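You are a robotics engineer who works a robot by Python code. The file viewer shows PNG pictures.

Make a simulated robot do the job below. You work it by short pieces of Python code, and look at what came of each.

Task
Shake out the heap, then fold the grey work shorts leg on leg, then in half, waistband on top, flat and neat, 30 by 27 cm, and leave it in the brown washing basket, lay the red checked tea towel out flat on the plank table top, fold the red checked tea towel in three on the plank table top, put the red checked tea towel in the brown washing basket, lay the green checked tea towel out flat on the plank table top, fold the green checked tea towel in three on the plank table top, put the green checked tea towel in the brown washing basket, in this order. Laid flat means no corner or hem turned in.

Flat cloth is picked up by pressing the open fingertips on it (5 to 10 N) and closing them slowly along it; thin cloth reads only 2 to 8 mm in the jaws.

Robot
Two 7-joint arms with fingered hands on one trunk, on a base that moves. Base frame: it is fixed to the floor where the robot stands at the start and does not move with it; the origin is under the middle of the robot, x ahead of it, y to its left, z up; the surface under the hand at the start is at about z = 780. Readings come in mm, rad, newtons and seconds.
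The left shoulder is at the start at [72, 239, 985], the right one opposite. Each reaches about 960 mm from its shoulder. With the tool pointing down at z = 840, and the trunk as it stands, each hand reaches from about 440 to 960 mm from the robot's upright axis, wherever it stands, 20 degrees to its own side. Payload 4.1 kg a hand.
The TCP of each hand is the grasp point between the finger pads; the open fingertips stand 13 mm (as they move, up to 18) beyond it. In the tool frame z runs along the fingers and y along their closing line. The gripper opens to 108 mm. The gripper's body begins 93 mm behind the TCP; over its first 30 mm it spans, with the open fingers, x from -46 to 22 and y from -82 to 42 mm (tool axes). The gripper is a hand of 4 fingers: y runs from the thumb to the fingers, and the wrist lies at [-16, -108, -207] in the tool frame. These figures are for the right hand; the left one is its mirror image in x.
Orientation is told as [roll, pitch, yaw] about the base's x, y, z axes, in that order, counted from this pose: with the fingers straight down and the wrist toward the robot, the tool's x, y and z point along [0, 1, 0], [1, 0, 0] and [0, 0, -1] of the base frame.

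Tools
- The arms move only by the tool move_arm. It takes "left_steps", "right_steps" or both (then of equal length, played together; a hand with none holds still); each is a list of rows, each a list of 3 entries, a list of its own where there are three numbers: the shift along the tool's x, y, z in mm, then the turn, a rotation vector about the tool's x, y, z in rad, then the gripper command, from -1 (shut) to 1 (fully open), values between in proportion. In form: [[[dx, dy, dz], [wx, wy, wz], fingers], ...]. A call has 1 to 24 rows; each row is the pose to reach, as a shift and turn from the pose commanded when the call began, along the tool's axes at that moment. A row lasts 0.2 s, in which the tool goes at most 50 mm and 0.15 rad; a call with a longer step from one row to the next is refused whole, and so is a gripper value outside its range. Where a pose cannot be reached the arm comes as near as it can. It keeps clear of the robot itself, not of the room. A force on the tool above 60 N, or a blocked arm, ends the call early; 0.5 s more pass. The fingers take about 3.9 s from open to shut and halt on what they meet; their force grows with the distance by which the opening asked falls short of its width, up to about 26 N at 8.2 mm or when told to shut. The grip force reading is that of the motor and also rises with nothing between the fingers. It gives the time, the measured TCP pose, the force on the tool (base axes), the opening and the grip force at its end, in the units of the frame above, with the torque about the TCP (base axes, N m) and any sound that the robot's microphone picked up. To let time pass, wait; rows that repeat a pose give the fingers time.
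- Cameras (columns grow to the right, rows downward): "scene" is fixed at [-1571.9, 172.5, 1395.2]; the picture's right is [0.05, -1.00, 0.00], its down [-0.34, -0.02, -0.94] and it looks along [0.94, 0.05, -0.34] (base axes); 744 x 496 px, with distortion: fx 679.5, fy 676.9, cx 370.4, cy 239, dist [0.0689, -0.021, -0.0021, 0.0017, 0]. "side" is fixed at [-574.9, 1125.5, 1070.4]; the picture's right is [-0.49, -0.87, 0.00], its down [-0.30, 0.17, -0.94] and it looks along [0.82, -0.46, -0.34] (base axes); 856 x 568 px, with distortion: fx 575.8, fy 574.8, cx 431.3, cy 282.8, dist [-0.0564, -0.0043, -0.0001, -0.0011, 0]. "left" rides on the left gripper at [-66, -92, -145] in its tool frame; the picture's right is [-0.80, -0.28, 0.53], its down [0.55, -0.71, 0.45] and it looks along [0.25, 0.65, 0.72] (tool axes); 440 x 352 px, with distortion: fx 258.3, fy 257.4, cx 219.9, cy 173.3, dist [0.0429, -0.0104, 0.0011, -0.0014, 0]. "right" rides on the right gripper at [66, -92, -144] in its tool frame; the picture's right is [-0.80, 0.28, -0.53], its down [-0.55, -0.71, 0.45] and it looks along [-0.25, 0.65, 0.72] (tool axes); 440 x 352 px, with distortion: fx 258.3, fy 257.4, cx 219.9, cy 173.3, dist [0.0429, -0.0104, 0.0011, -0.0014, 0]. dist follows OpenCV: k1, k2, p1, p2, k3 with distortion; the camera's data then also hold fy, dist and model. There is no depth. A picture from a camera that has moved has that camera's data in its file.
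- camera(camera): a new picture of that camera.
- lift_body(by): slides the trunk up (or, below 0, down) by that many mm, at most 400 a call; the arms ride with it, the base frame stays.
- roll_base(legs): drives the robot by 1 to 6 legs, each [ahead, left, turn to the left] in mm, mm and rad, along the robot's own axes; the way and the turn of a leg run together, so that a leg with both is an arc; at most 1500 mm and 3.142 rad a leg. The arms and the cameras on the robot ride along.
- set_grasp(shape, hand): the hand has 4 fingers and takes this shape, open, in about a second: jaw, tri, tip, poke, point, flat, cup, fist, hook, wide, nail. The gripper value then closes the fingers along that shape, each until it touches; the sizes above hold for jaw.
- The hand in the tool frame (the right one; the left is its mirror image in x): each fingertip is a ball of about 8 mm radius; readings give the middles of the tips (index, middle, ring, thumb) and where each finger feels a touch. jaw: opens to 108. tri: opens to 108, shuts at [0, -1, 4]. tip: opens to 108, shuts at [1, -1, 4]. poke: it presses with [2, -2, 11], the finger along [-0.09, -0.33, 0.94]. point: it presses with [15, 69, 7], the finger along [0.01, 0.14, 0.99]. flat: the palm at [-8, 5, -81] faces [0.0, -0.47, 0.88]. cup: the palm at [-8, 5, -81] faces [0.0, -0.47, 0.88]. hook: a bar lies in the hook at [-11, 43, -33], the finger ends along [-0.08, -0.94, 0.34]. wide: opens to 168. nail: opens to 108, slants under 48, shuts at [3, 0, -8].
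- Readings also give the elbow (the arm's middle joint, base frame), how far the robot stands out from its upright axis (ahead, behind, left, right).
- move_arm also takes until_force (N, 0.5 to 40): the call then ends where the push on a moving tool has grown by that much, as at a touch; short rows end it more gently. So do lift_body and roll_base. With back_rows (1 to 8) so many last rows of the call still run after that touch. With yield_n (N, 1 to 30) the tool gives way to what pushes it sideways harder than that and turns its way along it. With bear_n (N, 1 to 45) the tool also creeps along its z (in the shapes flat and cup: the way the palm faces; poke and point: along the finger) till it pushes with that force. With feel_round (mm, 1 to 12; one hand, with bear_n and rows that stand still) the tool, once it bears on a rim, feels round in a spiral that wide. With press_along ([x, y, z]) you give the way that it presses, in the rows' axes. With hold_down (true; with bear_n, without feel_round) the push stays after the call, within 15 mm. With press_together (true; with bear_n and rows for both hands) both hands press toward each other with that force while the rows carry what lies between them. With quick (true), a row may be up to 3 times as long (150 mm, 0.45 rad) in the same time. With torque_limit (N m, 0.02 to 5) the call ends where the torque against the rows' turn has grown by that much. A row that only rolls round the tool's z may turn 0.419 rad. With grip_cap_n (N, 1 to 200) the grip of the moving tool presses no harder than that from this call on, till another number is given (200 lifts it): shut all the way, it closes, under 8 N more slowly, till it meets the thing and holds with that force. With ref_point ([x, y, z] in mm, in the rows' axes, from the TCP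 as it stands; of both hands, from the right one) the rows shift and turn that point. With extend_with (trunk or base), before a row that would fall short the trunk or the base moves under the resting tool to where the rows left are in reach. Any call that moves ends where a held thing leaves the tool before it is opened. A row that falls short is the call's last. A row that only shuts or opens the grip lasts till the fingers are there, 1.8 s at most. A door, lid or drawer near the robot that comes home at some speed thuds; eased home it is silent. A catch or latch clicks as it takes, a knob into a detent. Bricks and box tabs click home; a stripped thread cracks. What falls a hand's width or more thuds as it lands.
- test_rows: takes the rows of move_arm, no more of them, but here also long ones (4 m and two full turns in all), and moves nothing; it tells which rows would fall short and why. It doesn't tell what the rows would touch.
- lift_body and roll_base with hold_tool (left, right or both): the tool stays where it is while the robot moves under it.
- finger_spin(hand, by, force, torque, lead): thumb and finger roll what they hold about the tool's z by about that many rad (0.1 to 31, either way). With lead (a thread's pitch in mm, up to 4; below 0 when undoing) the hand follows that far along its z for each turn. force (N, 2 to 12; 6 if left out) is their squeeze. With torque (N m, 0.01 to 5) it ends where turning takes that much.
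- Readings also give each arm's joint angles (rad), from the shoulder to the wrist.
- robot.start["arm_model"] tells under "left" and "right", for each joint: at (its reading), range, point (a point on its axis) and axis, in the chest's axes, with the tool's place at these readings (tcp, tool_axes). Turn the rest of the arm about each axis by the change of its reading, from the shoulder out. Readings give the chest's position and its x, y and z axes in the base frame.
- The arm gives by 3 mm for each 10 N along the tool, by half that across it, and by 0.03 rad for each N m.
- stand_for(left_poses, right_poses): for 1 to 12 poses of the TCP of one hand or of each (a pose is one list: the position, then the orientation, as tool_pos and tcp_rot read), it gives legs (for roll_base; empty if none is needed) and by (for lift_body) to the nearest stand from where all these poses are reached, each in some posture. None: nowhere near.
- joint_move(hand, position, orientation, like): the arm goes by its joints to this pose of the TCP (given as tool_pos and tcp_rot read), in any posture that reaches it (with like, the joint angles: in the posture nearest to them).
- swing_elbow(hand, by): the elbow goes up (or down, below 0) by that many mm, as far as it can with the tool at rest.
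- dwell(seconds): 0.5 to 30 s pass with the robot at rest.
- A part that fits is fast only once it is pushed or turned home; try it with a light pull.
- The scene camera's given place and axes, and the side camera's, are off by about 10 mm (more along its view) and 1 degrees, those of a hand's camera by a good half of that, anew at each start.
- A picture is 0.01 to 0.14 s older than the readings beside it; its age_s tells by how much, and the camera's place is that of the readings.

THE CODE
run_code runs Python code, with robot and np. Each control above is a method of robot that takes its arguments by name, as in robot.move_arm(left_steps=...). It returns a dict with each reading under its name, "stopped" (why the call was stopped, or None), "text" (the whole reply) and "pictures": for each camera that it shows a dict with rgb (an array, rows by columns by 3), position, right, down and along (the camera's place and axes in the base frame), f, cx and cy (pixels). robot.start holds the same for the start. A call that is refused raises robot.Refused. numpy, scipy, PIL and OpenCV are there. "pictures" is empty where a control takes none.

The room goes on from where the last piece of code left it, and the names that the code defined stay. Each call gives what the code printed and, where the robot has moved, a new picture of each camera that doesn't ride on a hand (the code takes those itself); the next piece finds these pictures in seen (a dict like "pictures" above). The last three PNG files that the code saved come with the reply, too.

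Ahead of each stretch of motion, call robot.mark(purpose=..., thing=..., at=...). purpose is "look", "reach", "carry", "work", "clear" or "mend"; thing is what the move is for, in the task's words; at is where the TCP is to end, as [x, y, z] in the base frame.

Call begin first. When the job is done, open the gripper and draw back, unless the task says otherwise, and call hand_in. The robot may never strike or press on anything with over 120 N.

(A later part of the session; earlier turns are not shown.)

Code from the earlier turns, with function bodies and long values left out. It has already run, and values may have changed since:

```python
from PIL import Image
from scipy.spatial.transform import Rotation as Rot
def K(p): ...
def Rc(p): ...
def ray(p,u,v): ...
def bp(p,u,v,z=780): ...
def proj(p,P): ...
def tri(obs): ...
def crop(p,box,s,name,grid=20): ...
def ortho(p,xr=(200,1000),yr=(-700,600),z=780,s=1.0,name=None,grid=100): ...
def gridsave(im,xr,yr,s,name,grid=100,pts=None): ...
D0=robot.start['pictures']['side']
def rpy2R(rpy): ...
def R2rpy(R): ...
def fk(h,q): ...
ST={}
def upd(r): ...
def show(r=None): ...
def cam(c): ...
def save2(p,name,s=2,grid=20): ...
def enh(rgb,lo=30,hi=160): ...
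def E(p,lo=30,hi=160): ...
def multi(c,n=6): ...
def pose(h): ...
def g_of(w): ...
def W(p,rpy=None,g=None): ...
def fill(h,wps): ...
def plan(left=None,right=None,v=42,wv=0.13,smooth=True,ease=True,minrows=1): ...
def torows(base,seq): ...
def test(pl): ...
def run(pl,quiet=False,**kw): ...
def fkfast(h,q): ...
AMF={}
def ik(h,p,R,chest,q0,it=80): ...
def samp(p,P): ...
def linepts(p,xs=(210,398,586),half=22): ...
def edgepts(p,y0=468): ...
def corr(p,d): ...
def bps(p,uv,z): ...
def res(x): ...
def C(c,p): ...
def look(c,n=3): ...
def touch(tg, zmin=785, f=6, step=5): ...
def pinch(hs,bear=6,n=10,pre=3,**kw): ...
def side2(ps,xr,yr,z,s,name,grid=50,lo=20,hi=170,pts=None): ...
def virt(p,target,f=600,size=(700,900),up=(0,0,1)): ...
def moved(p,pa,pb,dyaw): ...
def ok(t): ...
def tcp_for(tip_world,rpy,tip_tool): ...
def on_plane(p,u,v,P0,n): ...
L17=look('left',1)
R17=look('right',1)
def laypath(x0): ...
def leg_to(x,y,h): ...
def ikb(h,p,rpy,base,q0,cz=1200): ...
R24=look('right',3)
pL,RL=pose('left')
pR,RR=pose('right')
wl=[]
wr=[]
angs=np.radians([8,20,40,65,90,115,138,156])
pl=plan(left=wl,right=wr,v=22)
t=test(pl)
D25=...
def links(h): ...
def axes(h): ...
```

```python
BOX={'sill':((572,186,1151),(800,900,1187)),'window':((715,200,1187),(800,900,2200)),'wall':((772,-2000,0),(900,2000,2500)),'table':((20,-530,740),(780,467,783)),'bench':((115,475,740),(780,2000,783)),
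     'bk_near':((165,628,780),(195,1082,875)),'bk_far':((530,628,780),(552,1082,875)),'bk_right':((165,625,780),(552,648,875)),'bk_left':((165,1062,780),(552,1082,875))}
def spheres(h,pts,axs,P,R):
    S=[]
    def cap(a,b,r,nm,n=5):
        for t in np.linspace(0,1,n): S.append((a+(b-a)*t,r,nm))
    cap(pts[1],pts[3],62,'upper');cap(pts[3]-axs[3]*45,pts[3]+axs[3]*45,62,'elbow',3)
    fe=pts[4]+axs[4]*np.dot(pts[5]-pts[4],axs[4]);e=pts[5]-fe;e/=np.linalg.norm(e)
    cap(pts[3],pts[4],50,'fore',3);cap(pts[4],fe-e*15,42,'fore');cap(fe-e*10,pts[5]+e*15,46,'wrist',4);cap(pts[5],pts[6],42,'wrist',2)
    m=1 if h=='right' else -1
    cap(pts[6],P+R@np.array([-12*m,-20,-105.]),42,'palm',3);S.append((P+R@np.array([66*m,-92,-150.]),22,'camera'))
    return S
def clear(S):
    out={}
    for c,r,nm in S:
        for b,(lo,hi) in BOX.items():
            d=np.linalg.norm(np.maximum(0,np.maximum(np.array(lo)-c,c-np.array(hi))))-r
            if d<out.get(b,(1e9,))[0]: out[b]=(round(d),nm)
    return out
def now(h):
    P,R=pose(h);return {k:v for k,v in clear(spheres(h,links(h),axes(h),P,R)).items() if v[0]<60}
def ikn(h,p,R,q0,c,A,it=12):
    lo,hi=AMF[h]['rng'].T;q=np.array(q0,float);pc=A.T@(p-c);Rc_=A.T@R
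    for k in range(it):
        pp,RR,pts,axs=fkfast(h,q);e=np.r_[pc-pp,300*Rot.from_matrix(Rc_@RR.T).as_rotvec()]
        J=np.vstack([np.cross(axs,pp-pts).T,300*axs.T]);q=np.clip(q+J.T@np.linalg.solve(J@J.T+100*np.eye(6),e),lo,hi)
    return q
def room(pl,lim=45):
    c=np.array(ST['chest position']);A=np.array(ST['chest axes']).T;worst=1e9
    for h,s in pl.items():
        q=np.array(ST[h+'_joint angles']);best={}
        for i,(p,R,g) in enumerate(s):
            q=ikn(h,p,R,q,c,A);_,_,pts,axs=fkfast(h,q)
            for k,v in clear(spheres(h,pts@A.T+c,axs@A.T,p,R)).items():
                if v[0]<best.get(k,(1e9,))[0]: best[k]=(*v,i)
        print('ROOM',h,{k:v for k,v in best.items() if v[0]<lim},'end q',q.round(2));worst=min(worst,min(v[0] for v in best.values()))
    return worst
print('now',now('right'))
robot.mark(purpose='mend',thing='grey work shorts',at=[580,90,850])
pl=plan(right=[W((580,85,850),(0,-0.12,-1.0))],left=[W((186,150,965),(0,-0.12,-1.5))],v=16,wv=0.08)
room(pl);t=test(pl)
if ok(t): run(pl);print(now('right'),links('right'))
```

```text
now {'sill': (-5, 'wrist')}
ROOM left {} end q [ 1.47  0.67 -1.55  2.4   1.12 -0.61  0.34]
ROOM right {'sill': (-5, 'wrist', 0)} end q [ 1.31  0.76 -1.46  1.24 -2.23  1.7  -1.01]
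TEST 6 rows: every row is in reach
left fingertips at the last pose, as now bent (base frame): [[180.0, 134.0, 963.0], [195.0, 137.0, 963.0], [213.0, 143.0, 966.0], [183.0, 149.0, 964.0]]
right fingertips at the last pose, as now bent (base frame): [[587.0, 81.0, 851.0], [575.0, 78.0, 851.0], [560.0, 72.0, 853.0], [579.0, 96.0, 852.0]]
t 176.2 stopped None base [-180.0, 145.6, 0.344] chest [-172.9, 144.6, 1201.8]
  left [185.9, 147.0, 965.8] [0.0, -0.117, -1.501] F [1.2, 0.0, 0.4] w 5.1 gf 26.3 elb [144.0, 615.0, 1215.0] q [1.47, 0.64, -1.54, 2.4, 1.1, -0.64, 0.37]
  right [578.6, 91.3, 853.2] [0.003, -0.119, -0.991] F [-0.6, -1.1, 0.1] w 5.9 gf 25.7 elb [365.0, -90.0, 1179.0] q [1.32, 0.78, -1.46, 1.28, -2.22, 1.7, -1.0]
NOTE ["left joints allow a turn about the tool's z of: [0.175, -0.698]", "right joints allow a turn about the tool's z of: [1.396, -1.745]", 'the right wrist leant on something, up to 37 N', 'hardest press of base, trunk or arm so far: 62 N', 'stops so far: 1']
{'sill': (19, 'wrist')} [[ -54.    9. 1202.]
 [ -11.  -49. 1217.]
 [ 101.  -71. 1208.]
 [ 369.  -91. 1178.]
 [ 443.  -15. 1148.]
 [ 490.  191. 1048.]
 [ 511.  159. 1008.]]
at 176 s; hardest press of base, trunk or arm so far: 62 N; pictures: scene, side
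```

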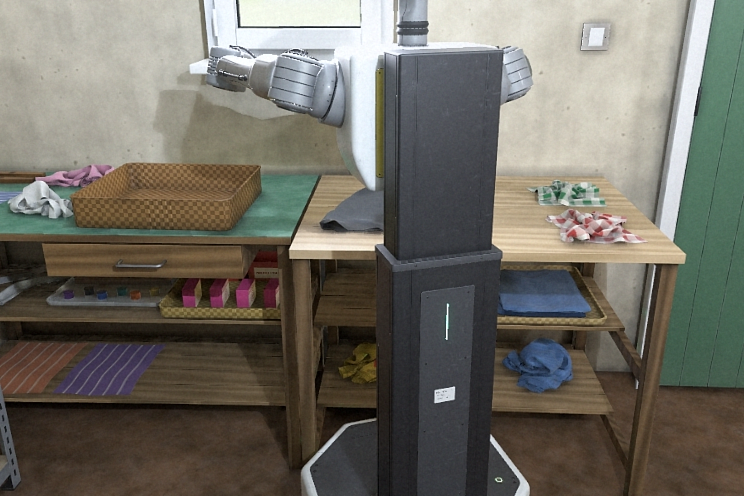

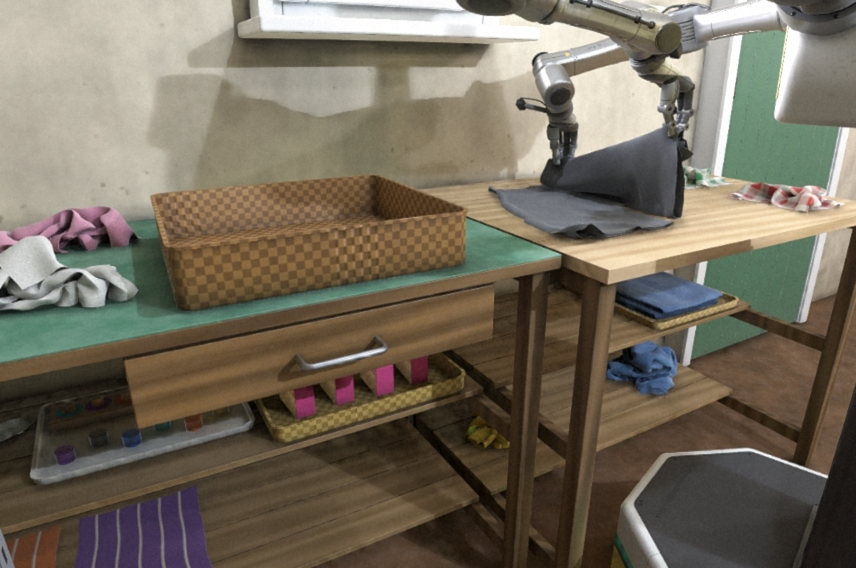

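```python
robot.mark(purpose='work',thing='grey work shorts',at=[584,225,835])
pl=plan(right=[W((581,140,848),(0,-0.12,-0.98)),W((583,190,843),(0,-0.12,-0.98)),W((584,222,835),(0,-0.12,-0.98))],left=[W((186,220,945),(0,-0.2,-1.5)),W((186,285,900),(0,-0.26,-1.5)),W((186,318,858),(0,-0.3,-1.5))],v=20,wv=0.08)
w=room(pl);t=test(pl)
if ok(t) and w>12:
    run(pl);print(now('right'))
    L25=look('left',1);R25=look('right',1);D25=look('side',3)
    Image.fromarray(np.hstack([L25['rgb'],R25['rgb']])).resize((1540,616),Image.BICUBIC).save('a.png');crop(E(D25,10,200),(460,100,720,280),5,'b.png')
```

```text
ROOM left {} end q [ 1.26  1.04 -1.67  2.28  1.9  -0.34 -0.83]
ROOM right {'sill': (19, 'wrist', 0)} end q [ 1.36  0.41 -1.43  0.84 -2.26  1.68 -1.08]
TEST 12 rows: every row is in reach
left fingertips at the last pose, as now bent (base frame): [[180.0, 304.0, 856.0], [196.0, 307.0, 856.0], [214.0, 313.0, 858.0], [184.0, 320.0, 855.0]]
right fingertips at the last pose, as now bent (base frame): [[593.0, 212.0, 833.0], [581.0, 208.0, 833.0], [566.0, 202.0, 835.0], [584.0, 226.0, 833.0]]
t 180.3 stopped None base [-180.0, 145.6, 0.344] chest [-173.3, 146.1, 1201.9]
  left [186.0, 317.1, 856.3] [0.002, -0.304, -1.503] F [2.2, -0.6, 1.5] w 4.9 gf 26.1 elb [19.0, 728.0, 1195.0] q [1.27, 1.03, -1.68, 2.29, 1.86, -0.33, -0.8]
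  right [584.9, 222.3, 835.2] [0.0, -0.119, -0.984] F [-0.9, -1.6, 1.4] w 5.9 gf 25.4 elb [353.0, 45.0, 1153.0] q [1.37, 0.42, -1.44, 0.86, -2.24, 1.68, -1.07]
NOTE ["left joints allow a turn about the tool's z of: [4.189, 0.0]", "right joints allow a turn about the tool's z of: [0.524, -1.745]", 'hardest press of base, trunk or arm so far: 62 N', 'stops so far: 1']
{'sill': (32, 'wrist')}
at 180 s; hardest press of base, trunk or arm so far: 62 N; pictures: scene, side, a.png, b.png
```

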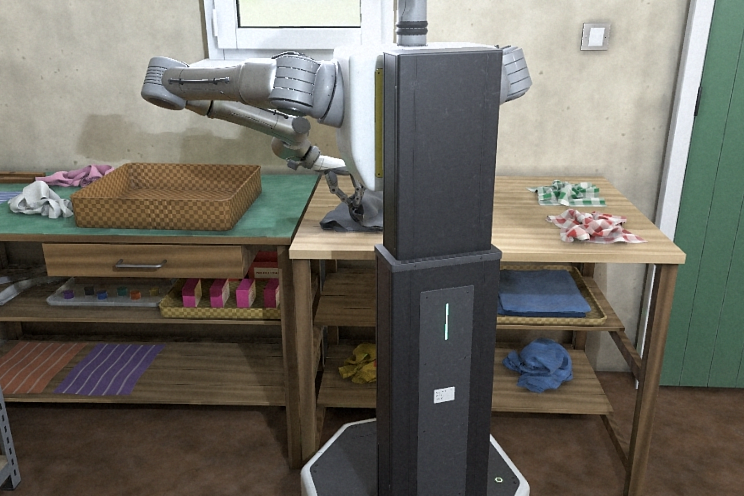

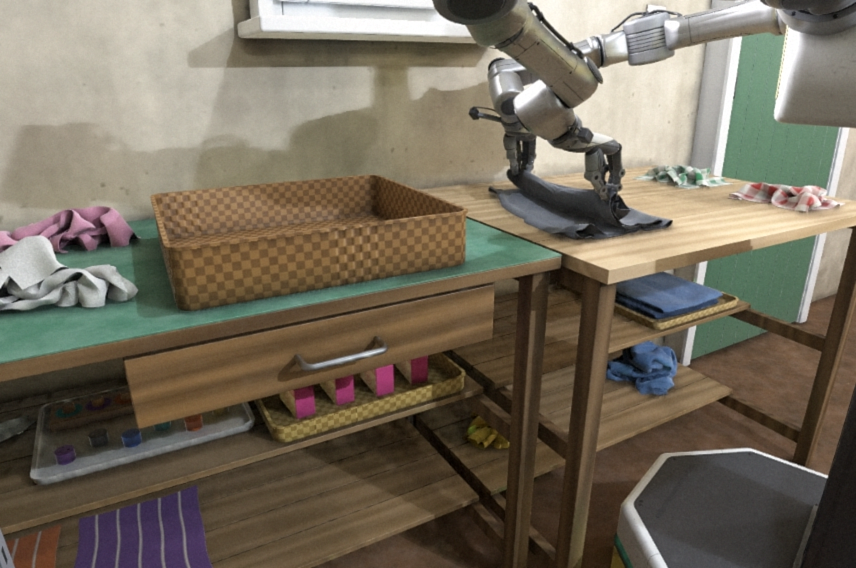

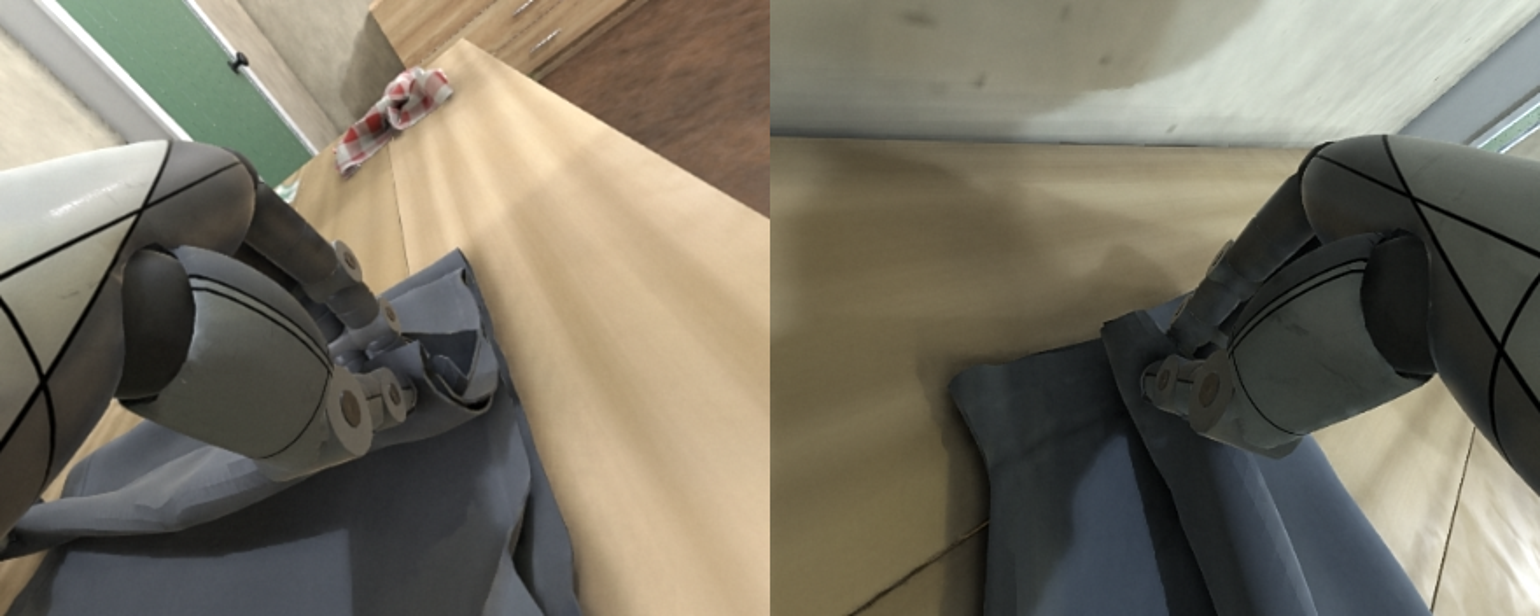

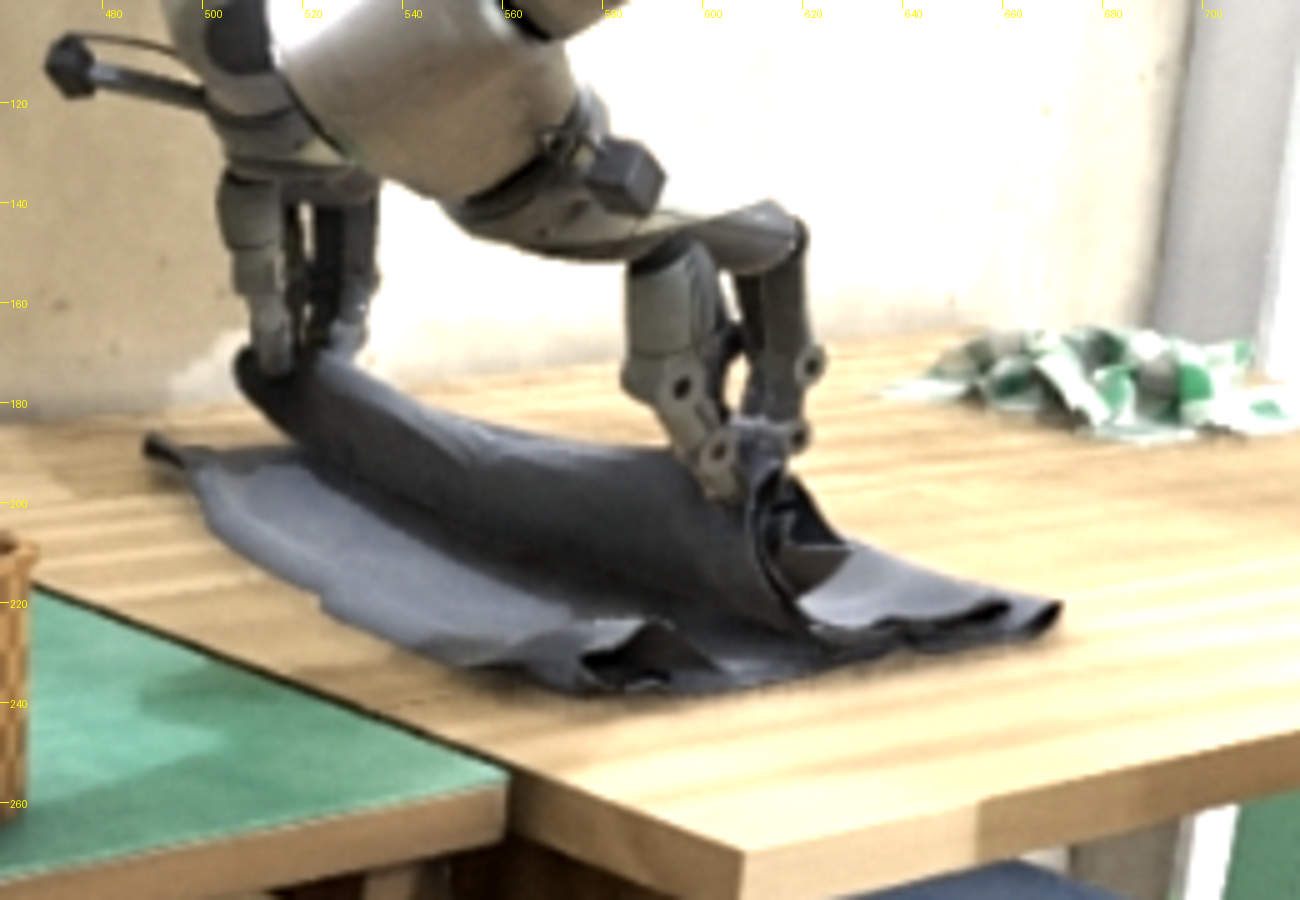

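```python
R25=look('right',4);L25=look('left',4)
side2([R25],(400,680),(50,380),792,3,'a.png',grid=20,lo=10,hi=150)
side2([L25],(120,400),(100,430),795,3,'b.png',grid=20,lo=10,hi=170)
```

```text
at 180 s; hardest press of base, trunk or arm so far: 62 N; pictures: a.png, t.png, b.png
```

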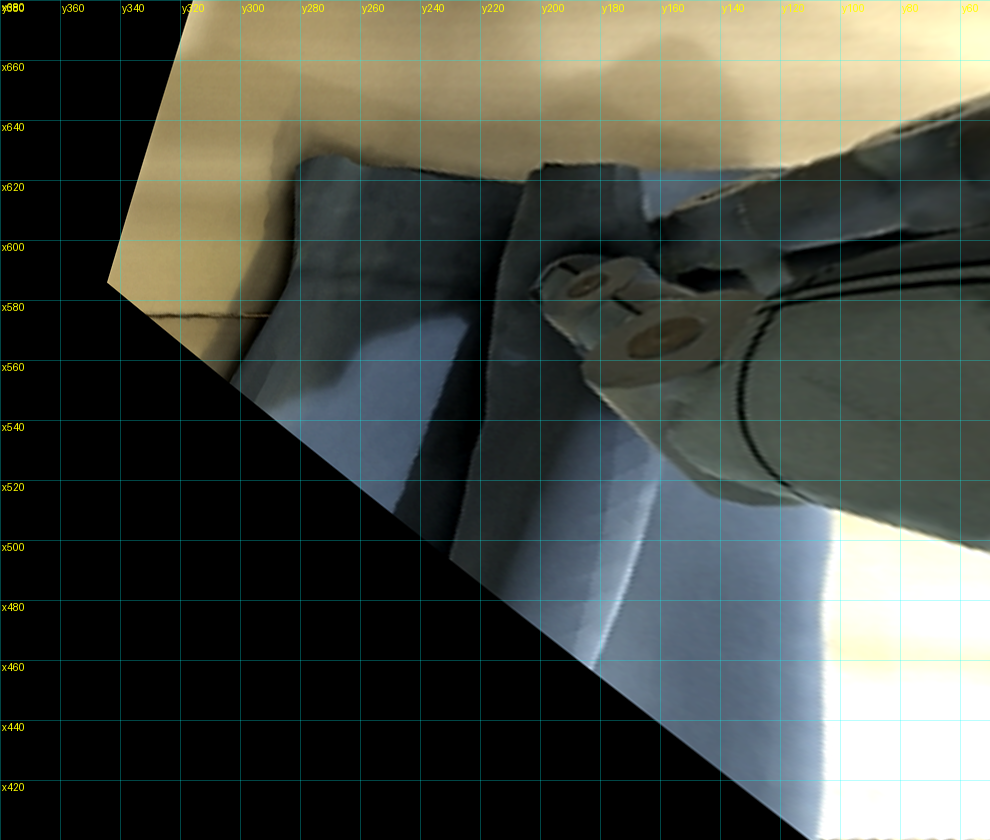

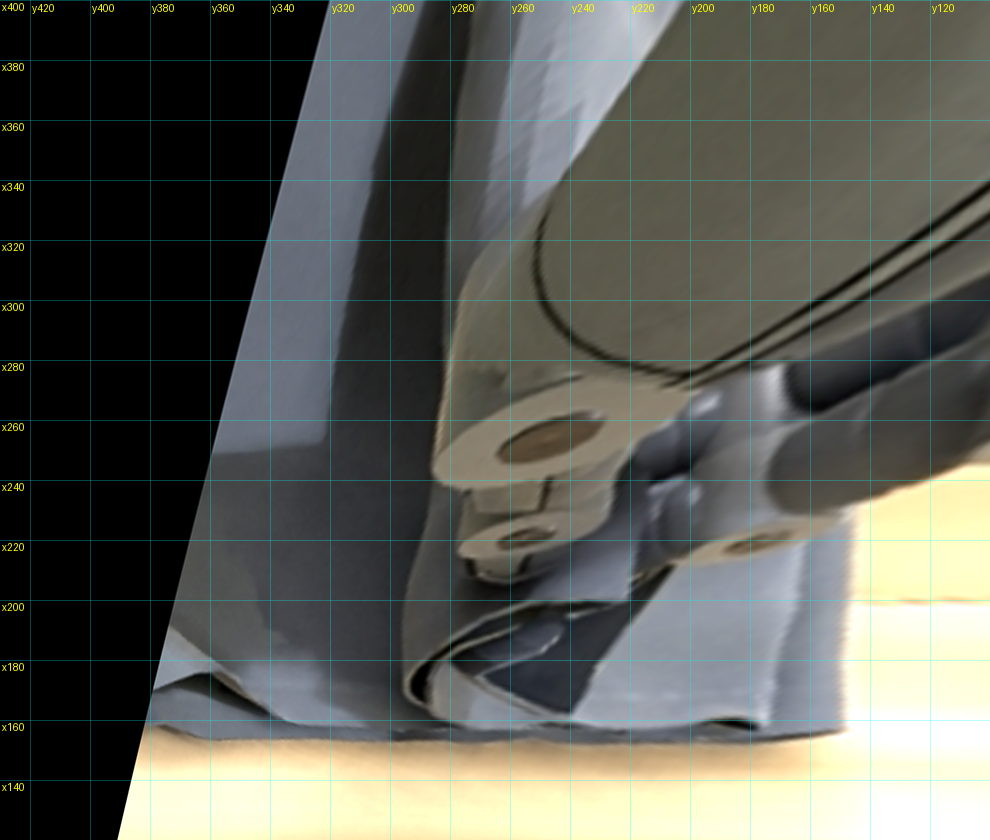

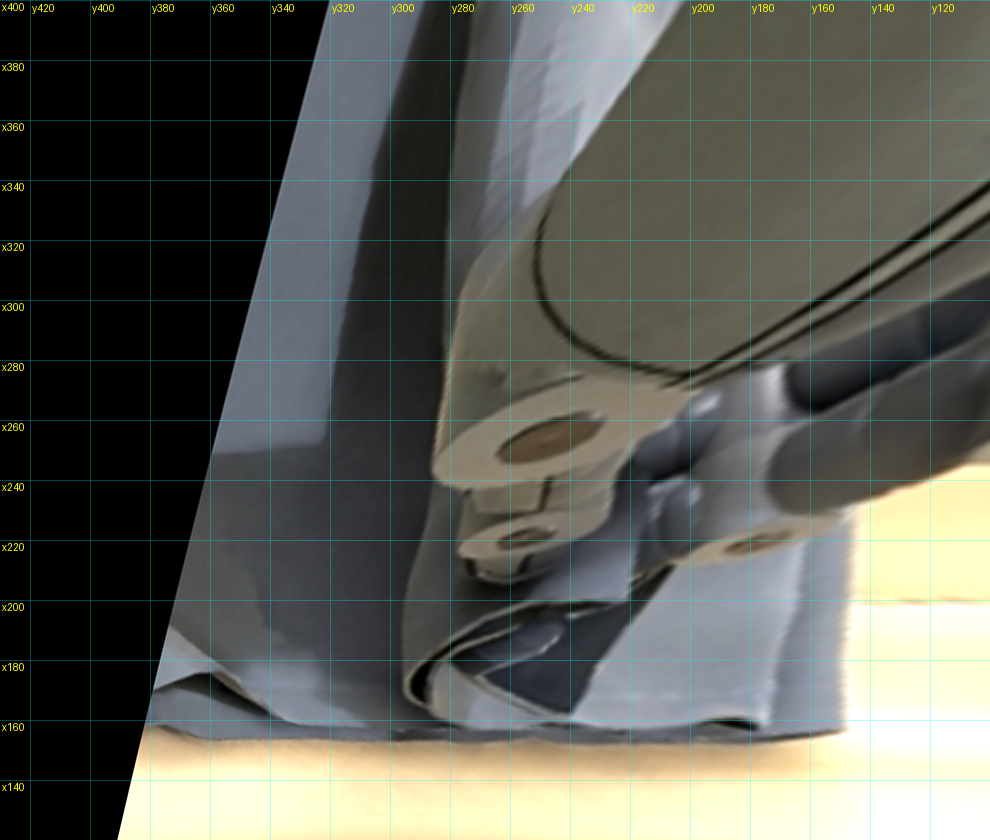

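```python
robot.mark(purpose='work',thing='grey work shorts',at=[586,230,812])
pl=plan(right=[W((586,230,813),(0,-0.15,-0.98))],left=[W((185,332,818),(0,-0.35,-1.5))],v=12,wv=0.08)
w=room(pl);t=test(pl)
if ok(t) and w>12:
    run(pl,quiet=True)
    robot.mark(purpose='clear',thing='grey work shorts',at=[586,230,813])
    pL,RL=pose('left');pR,RR=pose('right')
    run({'left':[(pL+[0,0,6],RL,g_of(50))],'right':[(pR,RR,g_of(50))]})
    L26=look('left',2);R26=look('right',2);D26=look('side',3)
    Image.fromarray(np.hstack([enh(L26['rgb'],10,200),enh(R26['rgb'],10,160)])).resize((1540,616),Image.BICUBIC).save('a.png');crop(E(D26,10,200),(460,120,700,260),5,'b.png')
```

```text
ROOM left {} end q [ 1.08  1.03 -1.54  2.18  2.03 -0.42 -1.07]
ROOM right {'sill': (36, 'wrist', 0)} end q [ 1.35  0.34 -1.46  0.74 -2.28  1.65 -1.09]
TEST 5 rows: every row is in reach
left fingertips at the last pose, as now bent (base frame): [[179.0, 318.0, 818.0], [195.0, 321.0, 818.0], [213.0, 328.0, 820.0], [183.0, 334.0, 816.0]]
right fingertips at the last pose, as now bent (base frame): [[594.0, 219.0, 811.0], [582.0, 216.0, 811.0], [567.0, 210.0, 813.0], [586.0, 234.0, 811.0]]
NOTE ["left joints allow a turn about the tool's z of: [4.189, -1.222]", "right joints allow a turn about the tool's z of: [0.349, -1.745]", 'hardest press of base, trunk or arm so far: 62 N', 'stops so far: 1']
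t 182.6 stopped None base [-180.0, 145.6, 0.344] chest [-173.7, 146.5, 1202.1]
  left [184.9, 332.1, 823.9] [0.002, -0.351, -1.501] F [1.1, -1.0, 2.3] w 36.3 gf 0.0 elb [-3.9, 735.0, 1152.0] q [1.1, 1.04, -1.56, 2.2, 2.01, -0.41, -1.04]
  right [585.7, 229.9, 812.7] [-0.004, -0.154, -0.977] F [0.6, -2.1, 0.3] w 37.6 gf 0.0 elb [344.0, 65.9, 1138.0] q [1.35, 0.35, -1.46, 0.77, -2.28, 1.65, -1.08]
NOTE ["left joints allow a turn about the tool's z of: [4.189, -1.222]", "right joints allow a turn about the tool's z of: [0.349, -1.745]", 'hardest press of base, trunk or arm so far: 62 N', 'stops so far: 1']
at 183 s; hardest press of base, trunk or arm so far: 62 N; pictures: scene, side, a.png, b.png
```

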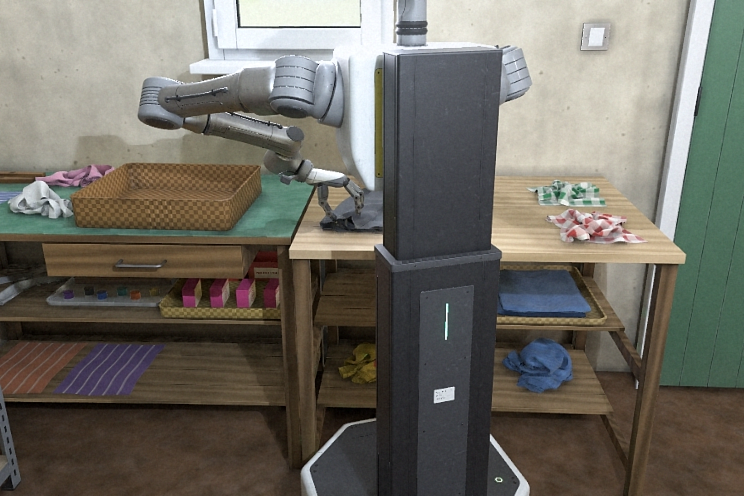

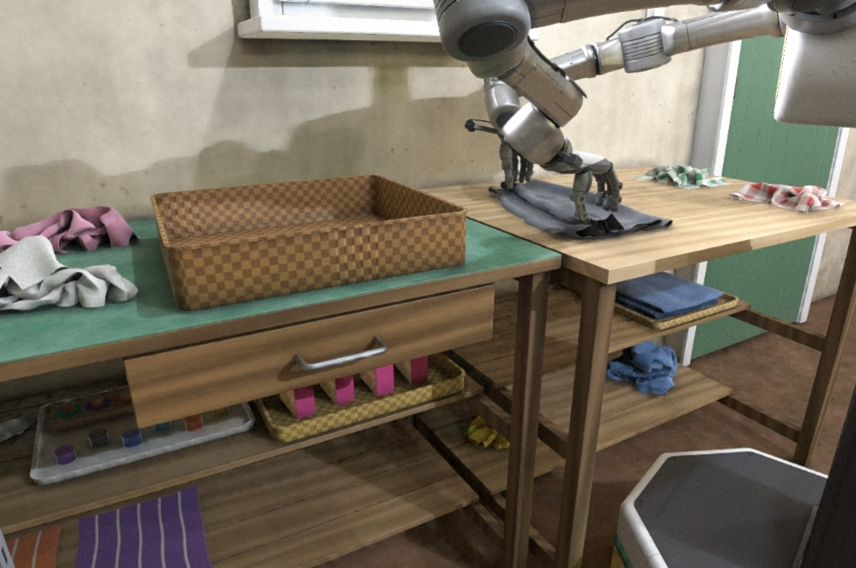

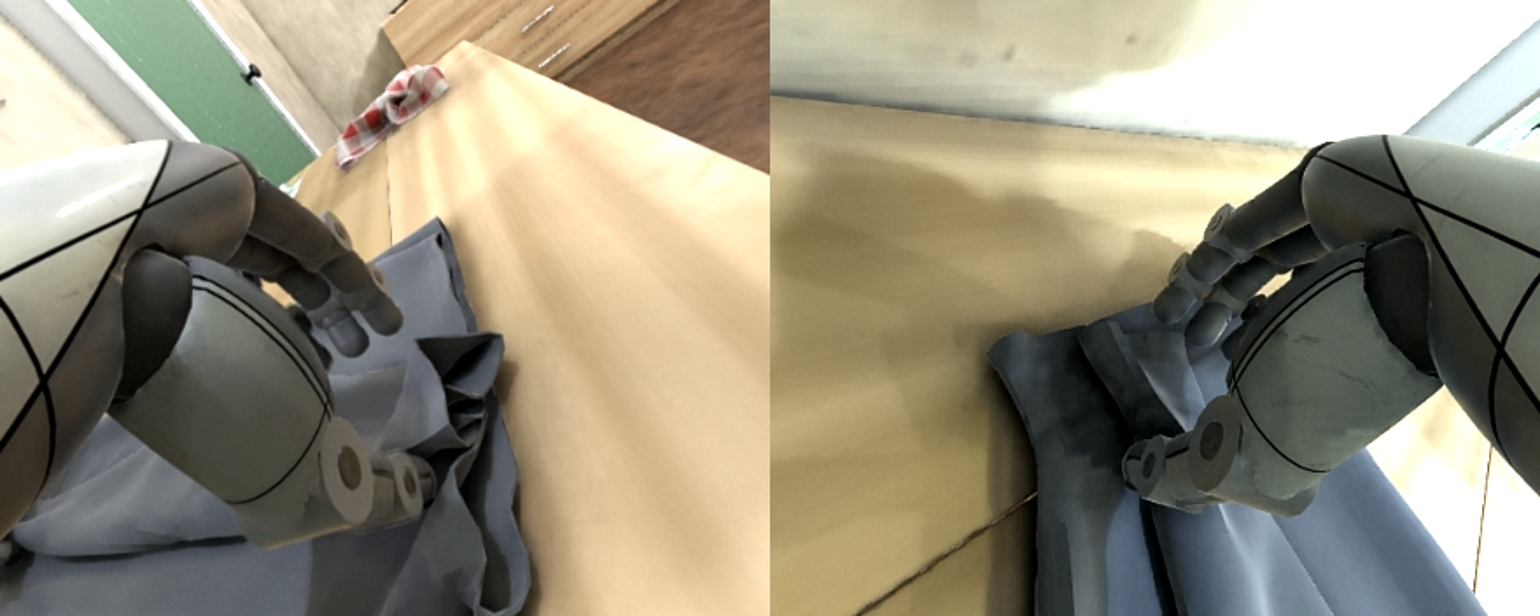

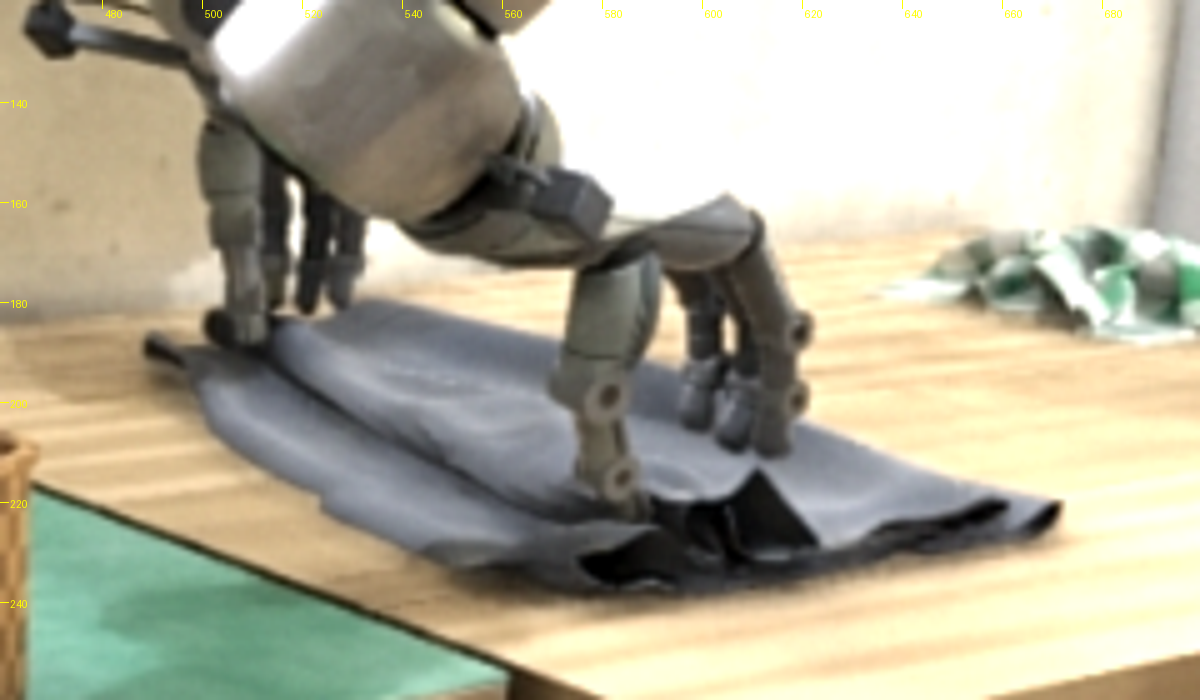

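```python
L26=look('left',4);R26=look('right',4)
crop(E(L26,30,150),(170,110,330,352),4,'a.png',10);crop(E(R26,10,130),(110,150,440,352),4,'b.png',10)
for nm,a,b in[('tent top',(238.5,194),(611,213)),('tent right',(287,192),(623,228))]:
    print(nm,tri([(L26,*a),(D26,*b)]))
for h in['left','right']:
    P,R=pose(h);print((np.array(ST[h+'_fingertips'])@R.T+P).round(),ST[h+'_grip_width'])
```

```text
tent top (array([163.00049605, 329.02607035, 832.48400219]), [0.39992639908065764, 0.39992639908085625])
tent right (array([139.06902386, 319.87367857, 808.1567067 ]), [0.16982254846561168, 0.16982254846543884])
[[177. 301. 829.]
 [198. 302. 831.]
 [214. 306. 835.]
 [186. 360. 811.]] 36.3
[[610. 208. 813.]
 [594. 199. 814.]
 [580. 191. 817.]
 [567. 253. 805.]] 37.6
at 183 s; hardest press of base, trunk or arm so far: 62 N; pictures: a.png, b.png
```

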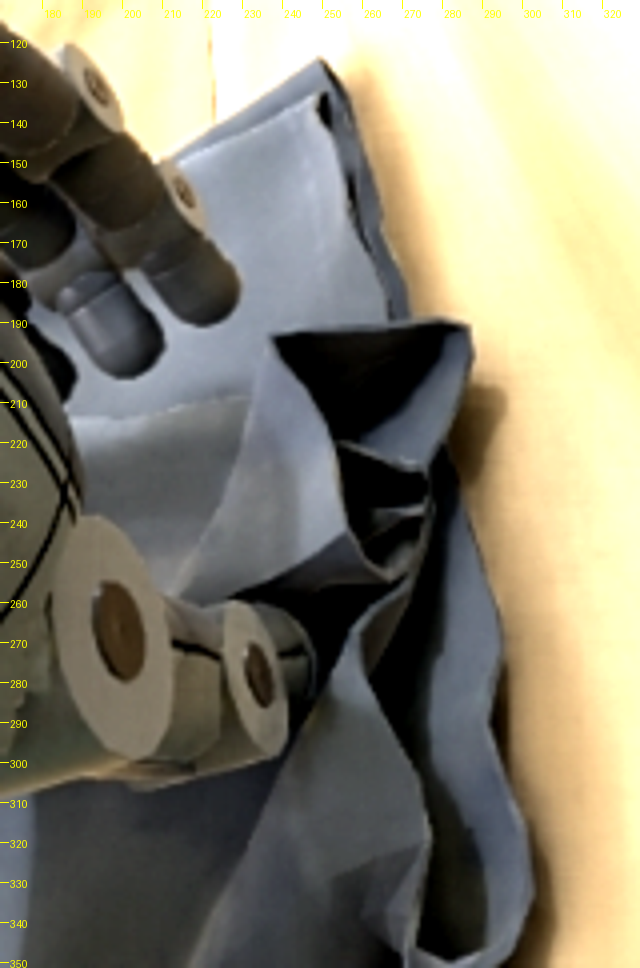

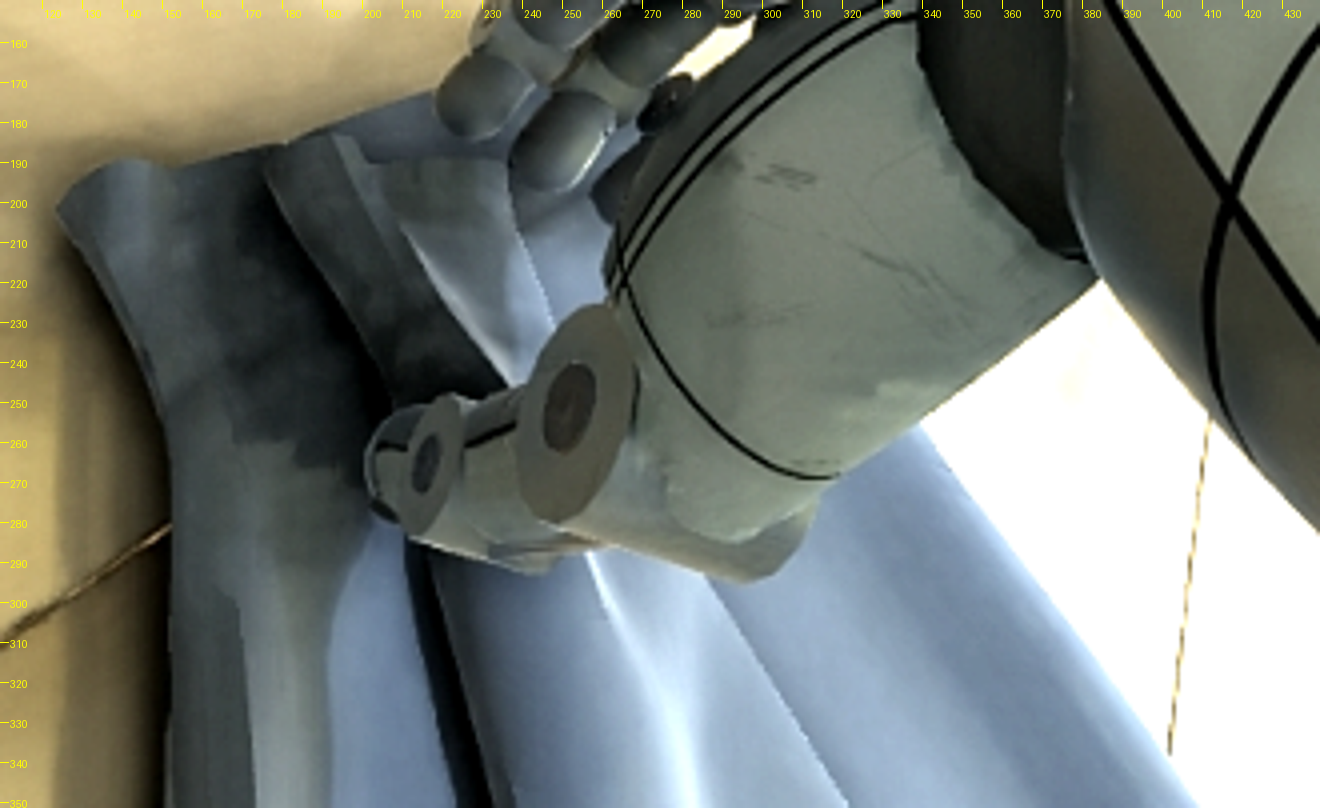

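```python
for uv in[(235,189),(241,212),(247,230),(286,293),(321,350),(176,190),(215,290)]: print('R',uv,bp(R26,*uv,802).round())
for uv in[(231,208),(190,214),(180,214)]: print('L',uv,bp(L26,*uv,800).round())
def fw(tip,rpy,w=60): return tcp_for(tip,rpy,(0,w/2+8,4))
rL=(0,0.3,-1.5);rR=(0,0.2,-1.1)
seqL=[(200,262,830),(200,262,804),(200,292,803),(200,335,825),(200,380,824),(200,405,815)]
seqR=[(588,172,828),(588,172,809),(588,200,807),(588,235,820),(588,270,817),(588,292,810)]
pl=plan(left=[W(fw(p,rL),rL,g_of(60)) for p in seqL],right=[W(fw(p,rR),rR,g_of(60)) for p in seqR],v=14,wv=0.12)
w=room(pl);t=test(pl)
```

```text
R (235, 189) [599. 195. 802.]
R (241, 212) [581. 205. 802.]
R (247, 230) [567. 211. 802.]
R (286, 293) [516. 214. 802.]
R (321, 350) [477. 216. 802.]
R (176, 190) [617. 250. 802.]
R (215, 290) [550. 265. 802.]
L (231, 208) [190. 294. 800.]
L (190, 214) [237. 270. 800.]
L (180, 214) [252. 260. 800.]
ROOM left {} end q [ 1.62  0.97 -2.11  2.27  1.33 -0.53 -0.25]
ROOM right {'sill': (14, 'fore', 5)} end q [ 1.39  0.16 -1.25  0.34 -2.11  1.52 -1.22]
TEST 19 rows: every row is in reach
left fingertips at the last pose, as now bent (base frame): [[191.0, 409.0, 817.0], [210.0, 410.0, 817.0], [228.0, 411.0, 820.0], [198.0, 473.0, 837.0]]
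right fingertips at the last pose, as now bent (base frame): [[595.0, 300.0, 810.0], [577.0, 292.0, 811.0], [562.0, 283.0, 815.0], [554.0, 353.0, 826.0]]
at 183 s; hardest press of base, trunk or arm so far: 62 N; pictures: scene, side
```

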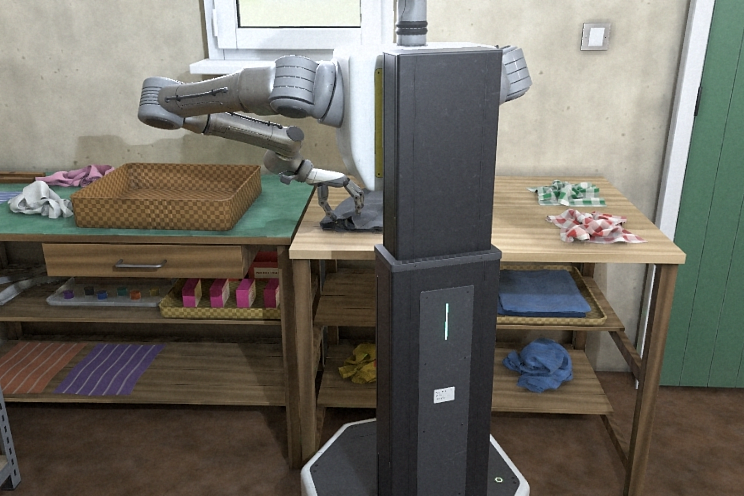

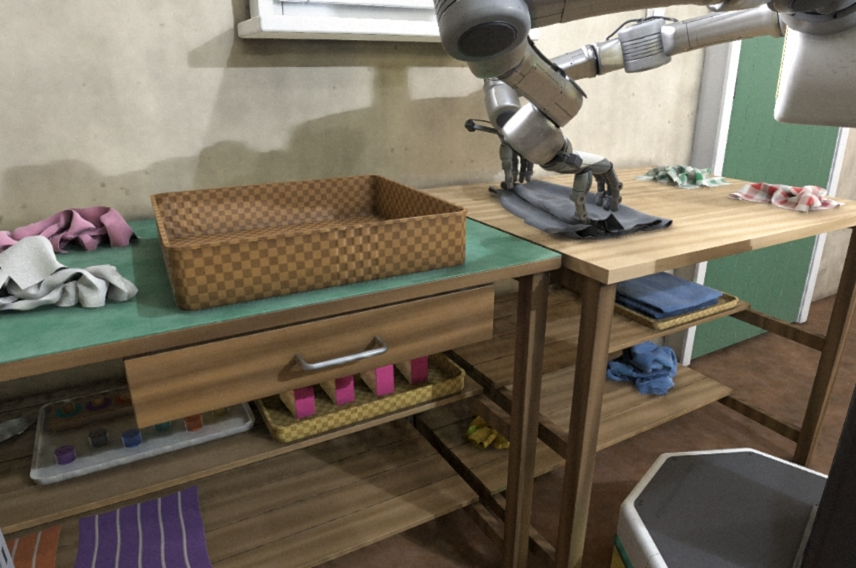

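```python
rL=(0,0.25,-1.45);rR=(0,0.08,-1.05)
seqL=[(196,246,832),(196,246,803),(196,292,802),(196,335,825),(196,380,824),(196,405,815)]
seqR=[(578,176,826),(578,176,809),(578,208,806),(578,240,819),(578,268,817),(578,288,810)]
WL=[W(fw(p,rL,80),rL,g_of(80)) for p in seqL];WR=[W(fw(p,rR,80),rR,g_of(80)) for p in seqR]
pl=plan(left=WL,right=WR,v=14,wv=0.12)
w=room(pl);t=test(pl)
if w>=20:
    robot.mark(purpose='mend',thing='grey work shorts',at=WL[1][0].round().tolist())
    run(plan(left=WL[:2],right=WR[:2],v=16,smooth=False))
    L26=look('left',2);R26=look('right',2);D26=look('side',3)
    Image.fromarray(np.hstack([enh(L26['rgb'],10,200),enh(R26['rgb'],10,160)])).resize((1540,616),Image.BICUBIC).save('a.png');crop(E(D26,10,200),(460,120,700,260),5,'b.png')
```

```text
ROOM left {} end q [ 1.54  1.06 -2.03  2.29  1.35 -0.54 -0.29]
ROOM right {'sill': (28, 'wrist', 4)} end q [ 1.39  0.14 -1.32  0.43 -2.17  1.58 -1.16]
TEST 20 rows: every row is in reach
left fingertips at the last pose, as now bent (base frame): [[185.0, 418.0, 819.0], [204.0, 421.0, 819.0], [222.0, 422.0, 823.0], [189.0, 484.0, 836.0]]
right fingertips at the last pose, as now bent (base frame): [[579.0, 305.0, 810.0], [562.0, 296.0, 811.0], [548.0, 287.0, 815.0], [535.0, 357.0, 818.0]]
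t 185.6 stopped None base [-180.0, 145.6, 0.344] chest [-173.1, 145.4, 1198.1]
  left [191.2, 290.7, 819.2] [0.002, 0.248, -1.447] F [2.0, -0.3, 1.1] w 80.9 gf 0.1 elb [118.0, 647.0, 1190.0] q [1.41, 0.72, -1.84, 2.31, 1.02, -0.76, 0.23]
  right [555.1, 216.8, 817.1] [0.005, 0.077, -1.051] F [1.5, 0.4, -0.8] w 82.9 gf 0.0 elb [360.0, -2.0, 1140.0] q [1.3, 0.53, -1.36, 1.0, -2.13, 1.65, -0.99]
NOTE ["left joints allow a turn about the tool's z of: [3.665, -1.571]", "right joints allow a turn about the tool's z of: [0.698, -1.745]", 'hardest press of base, trunk or arm so far: 62 N', 'stops so far: 1']
at 186 s; hardest press of base, trunk or arm so far: 62 N; pictures: scene, side, a.png, b.png
```

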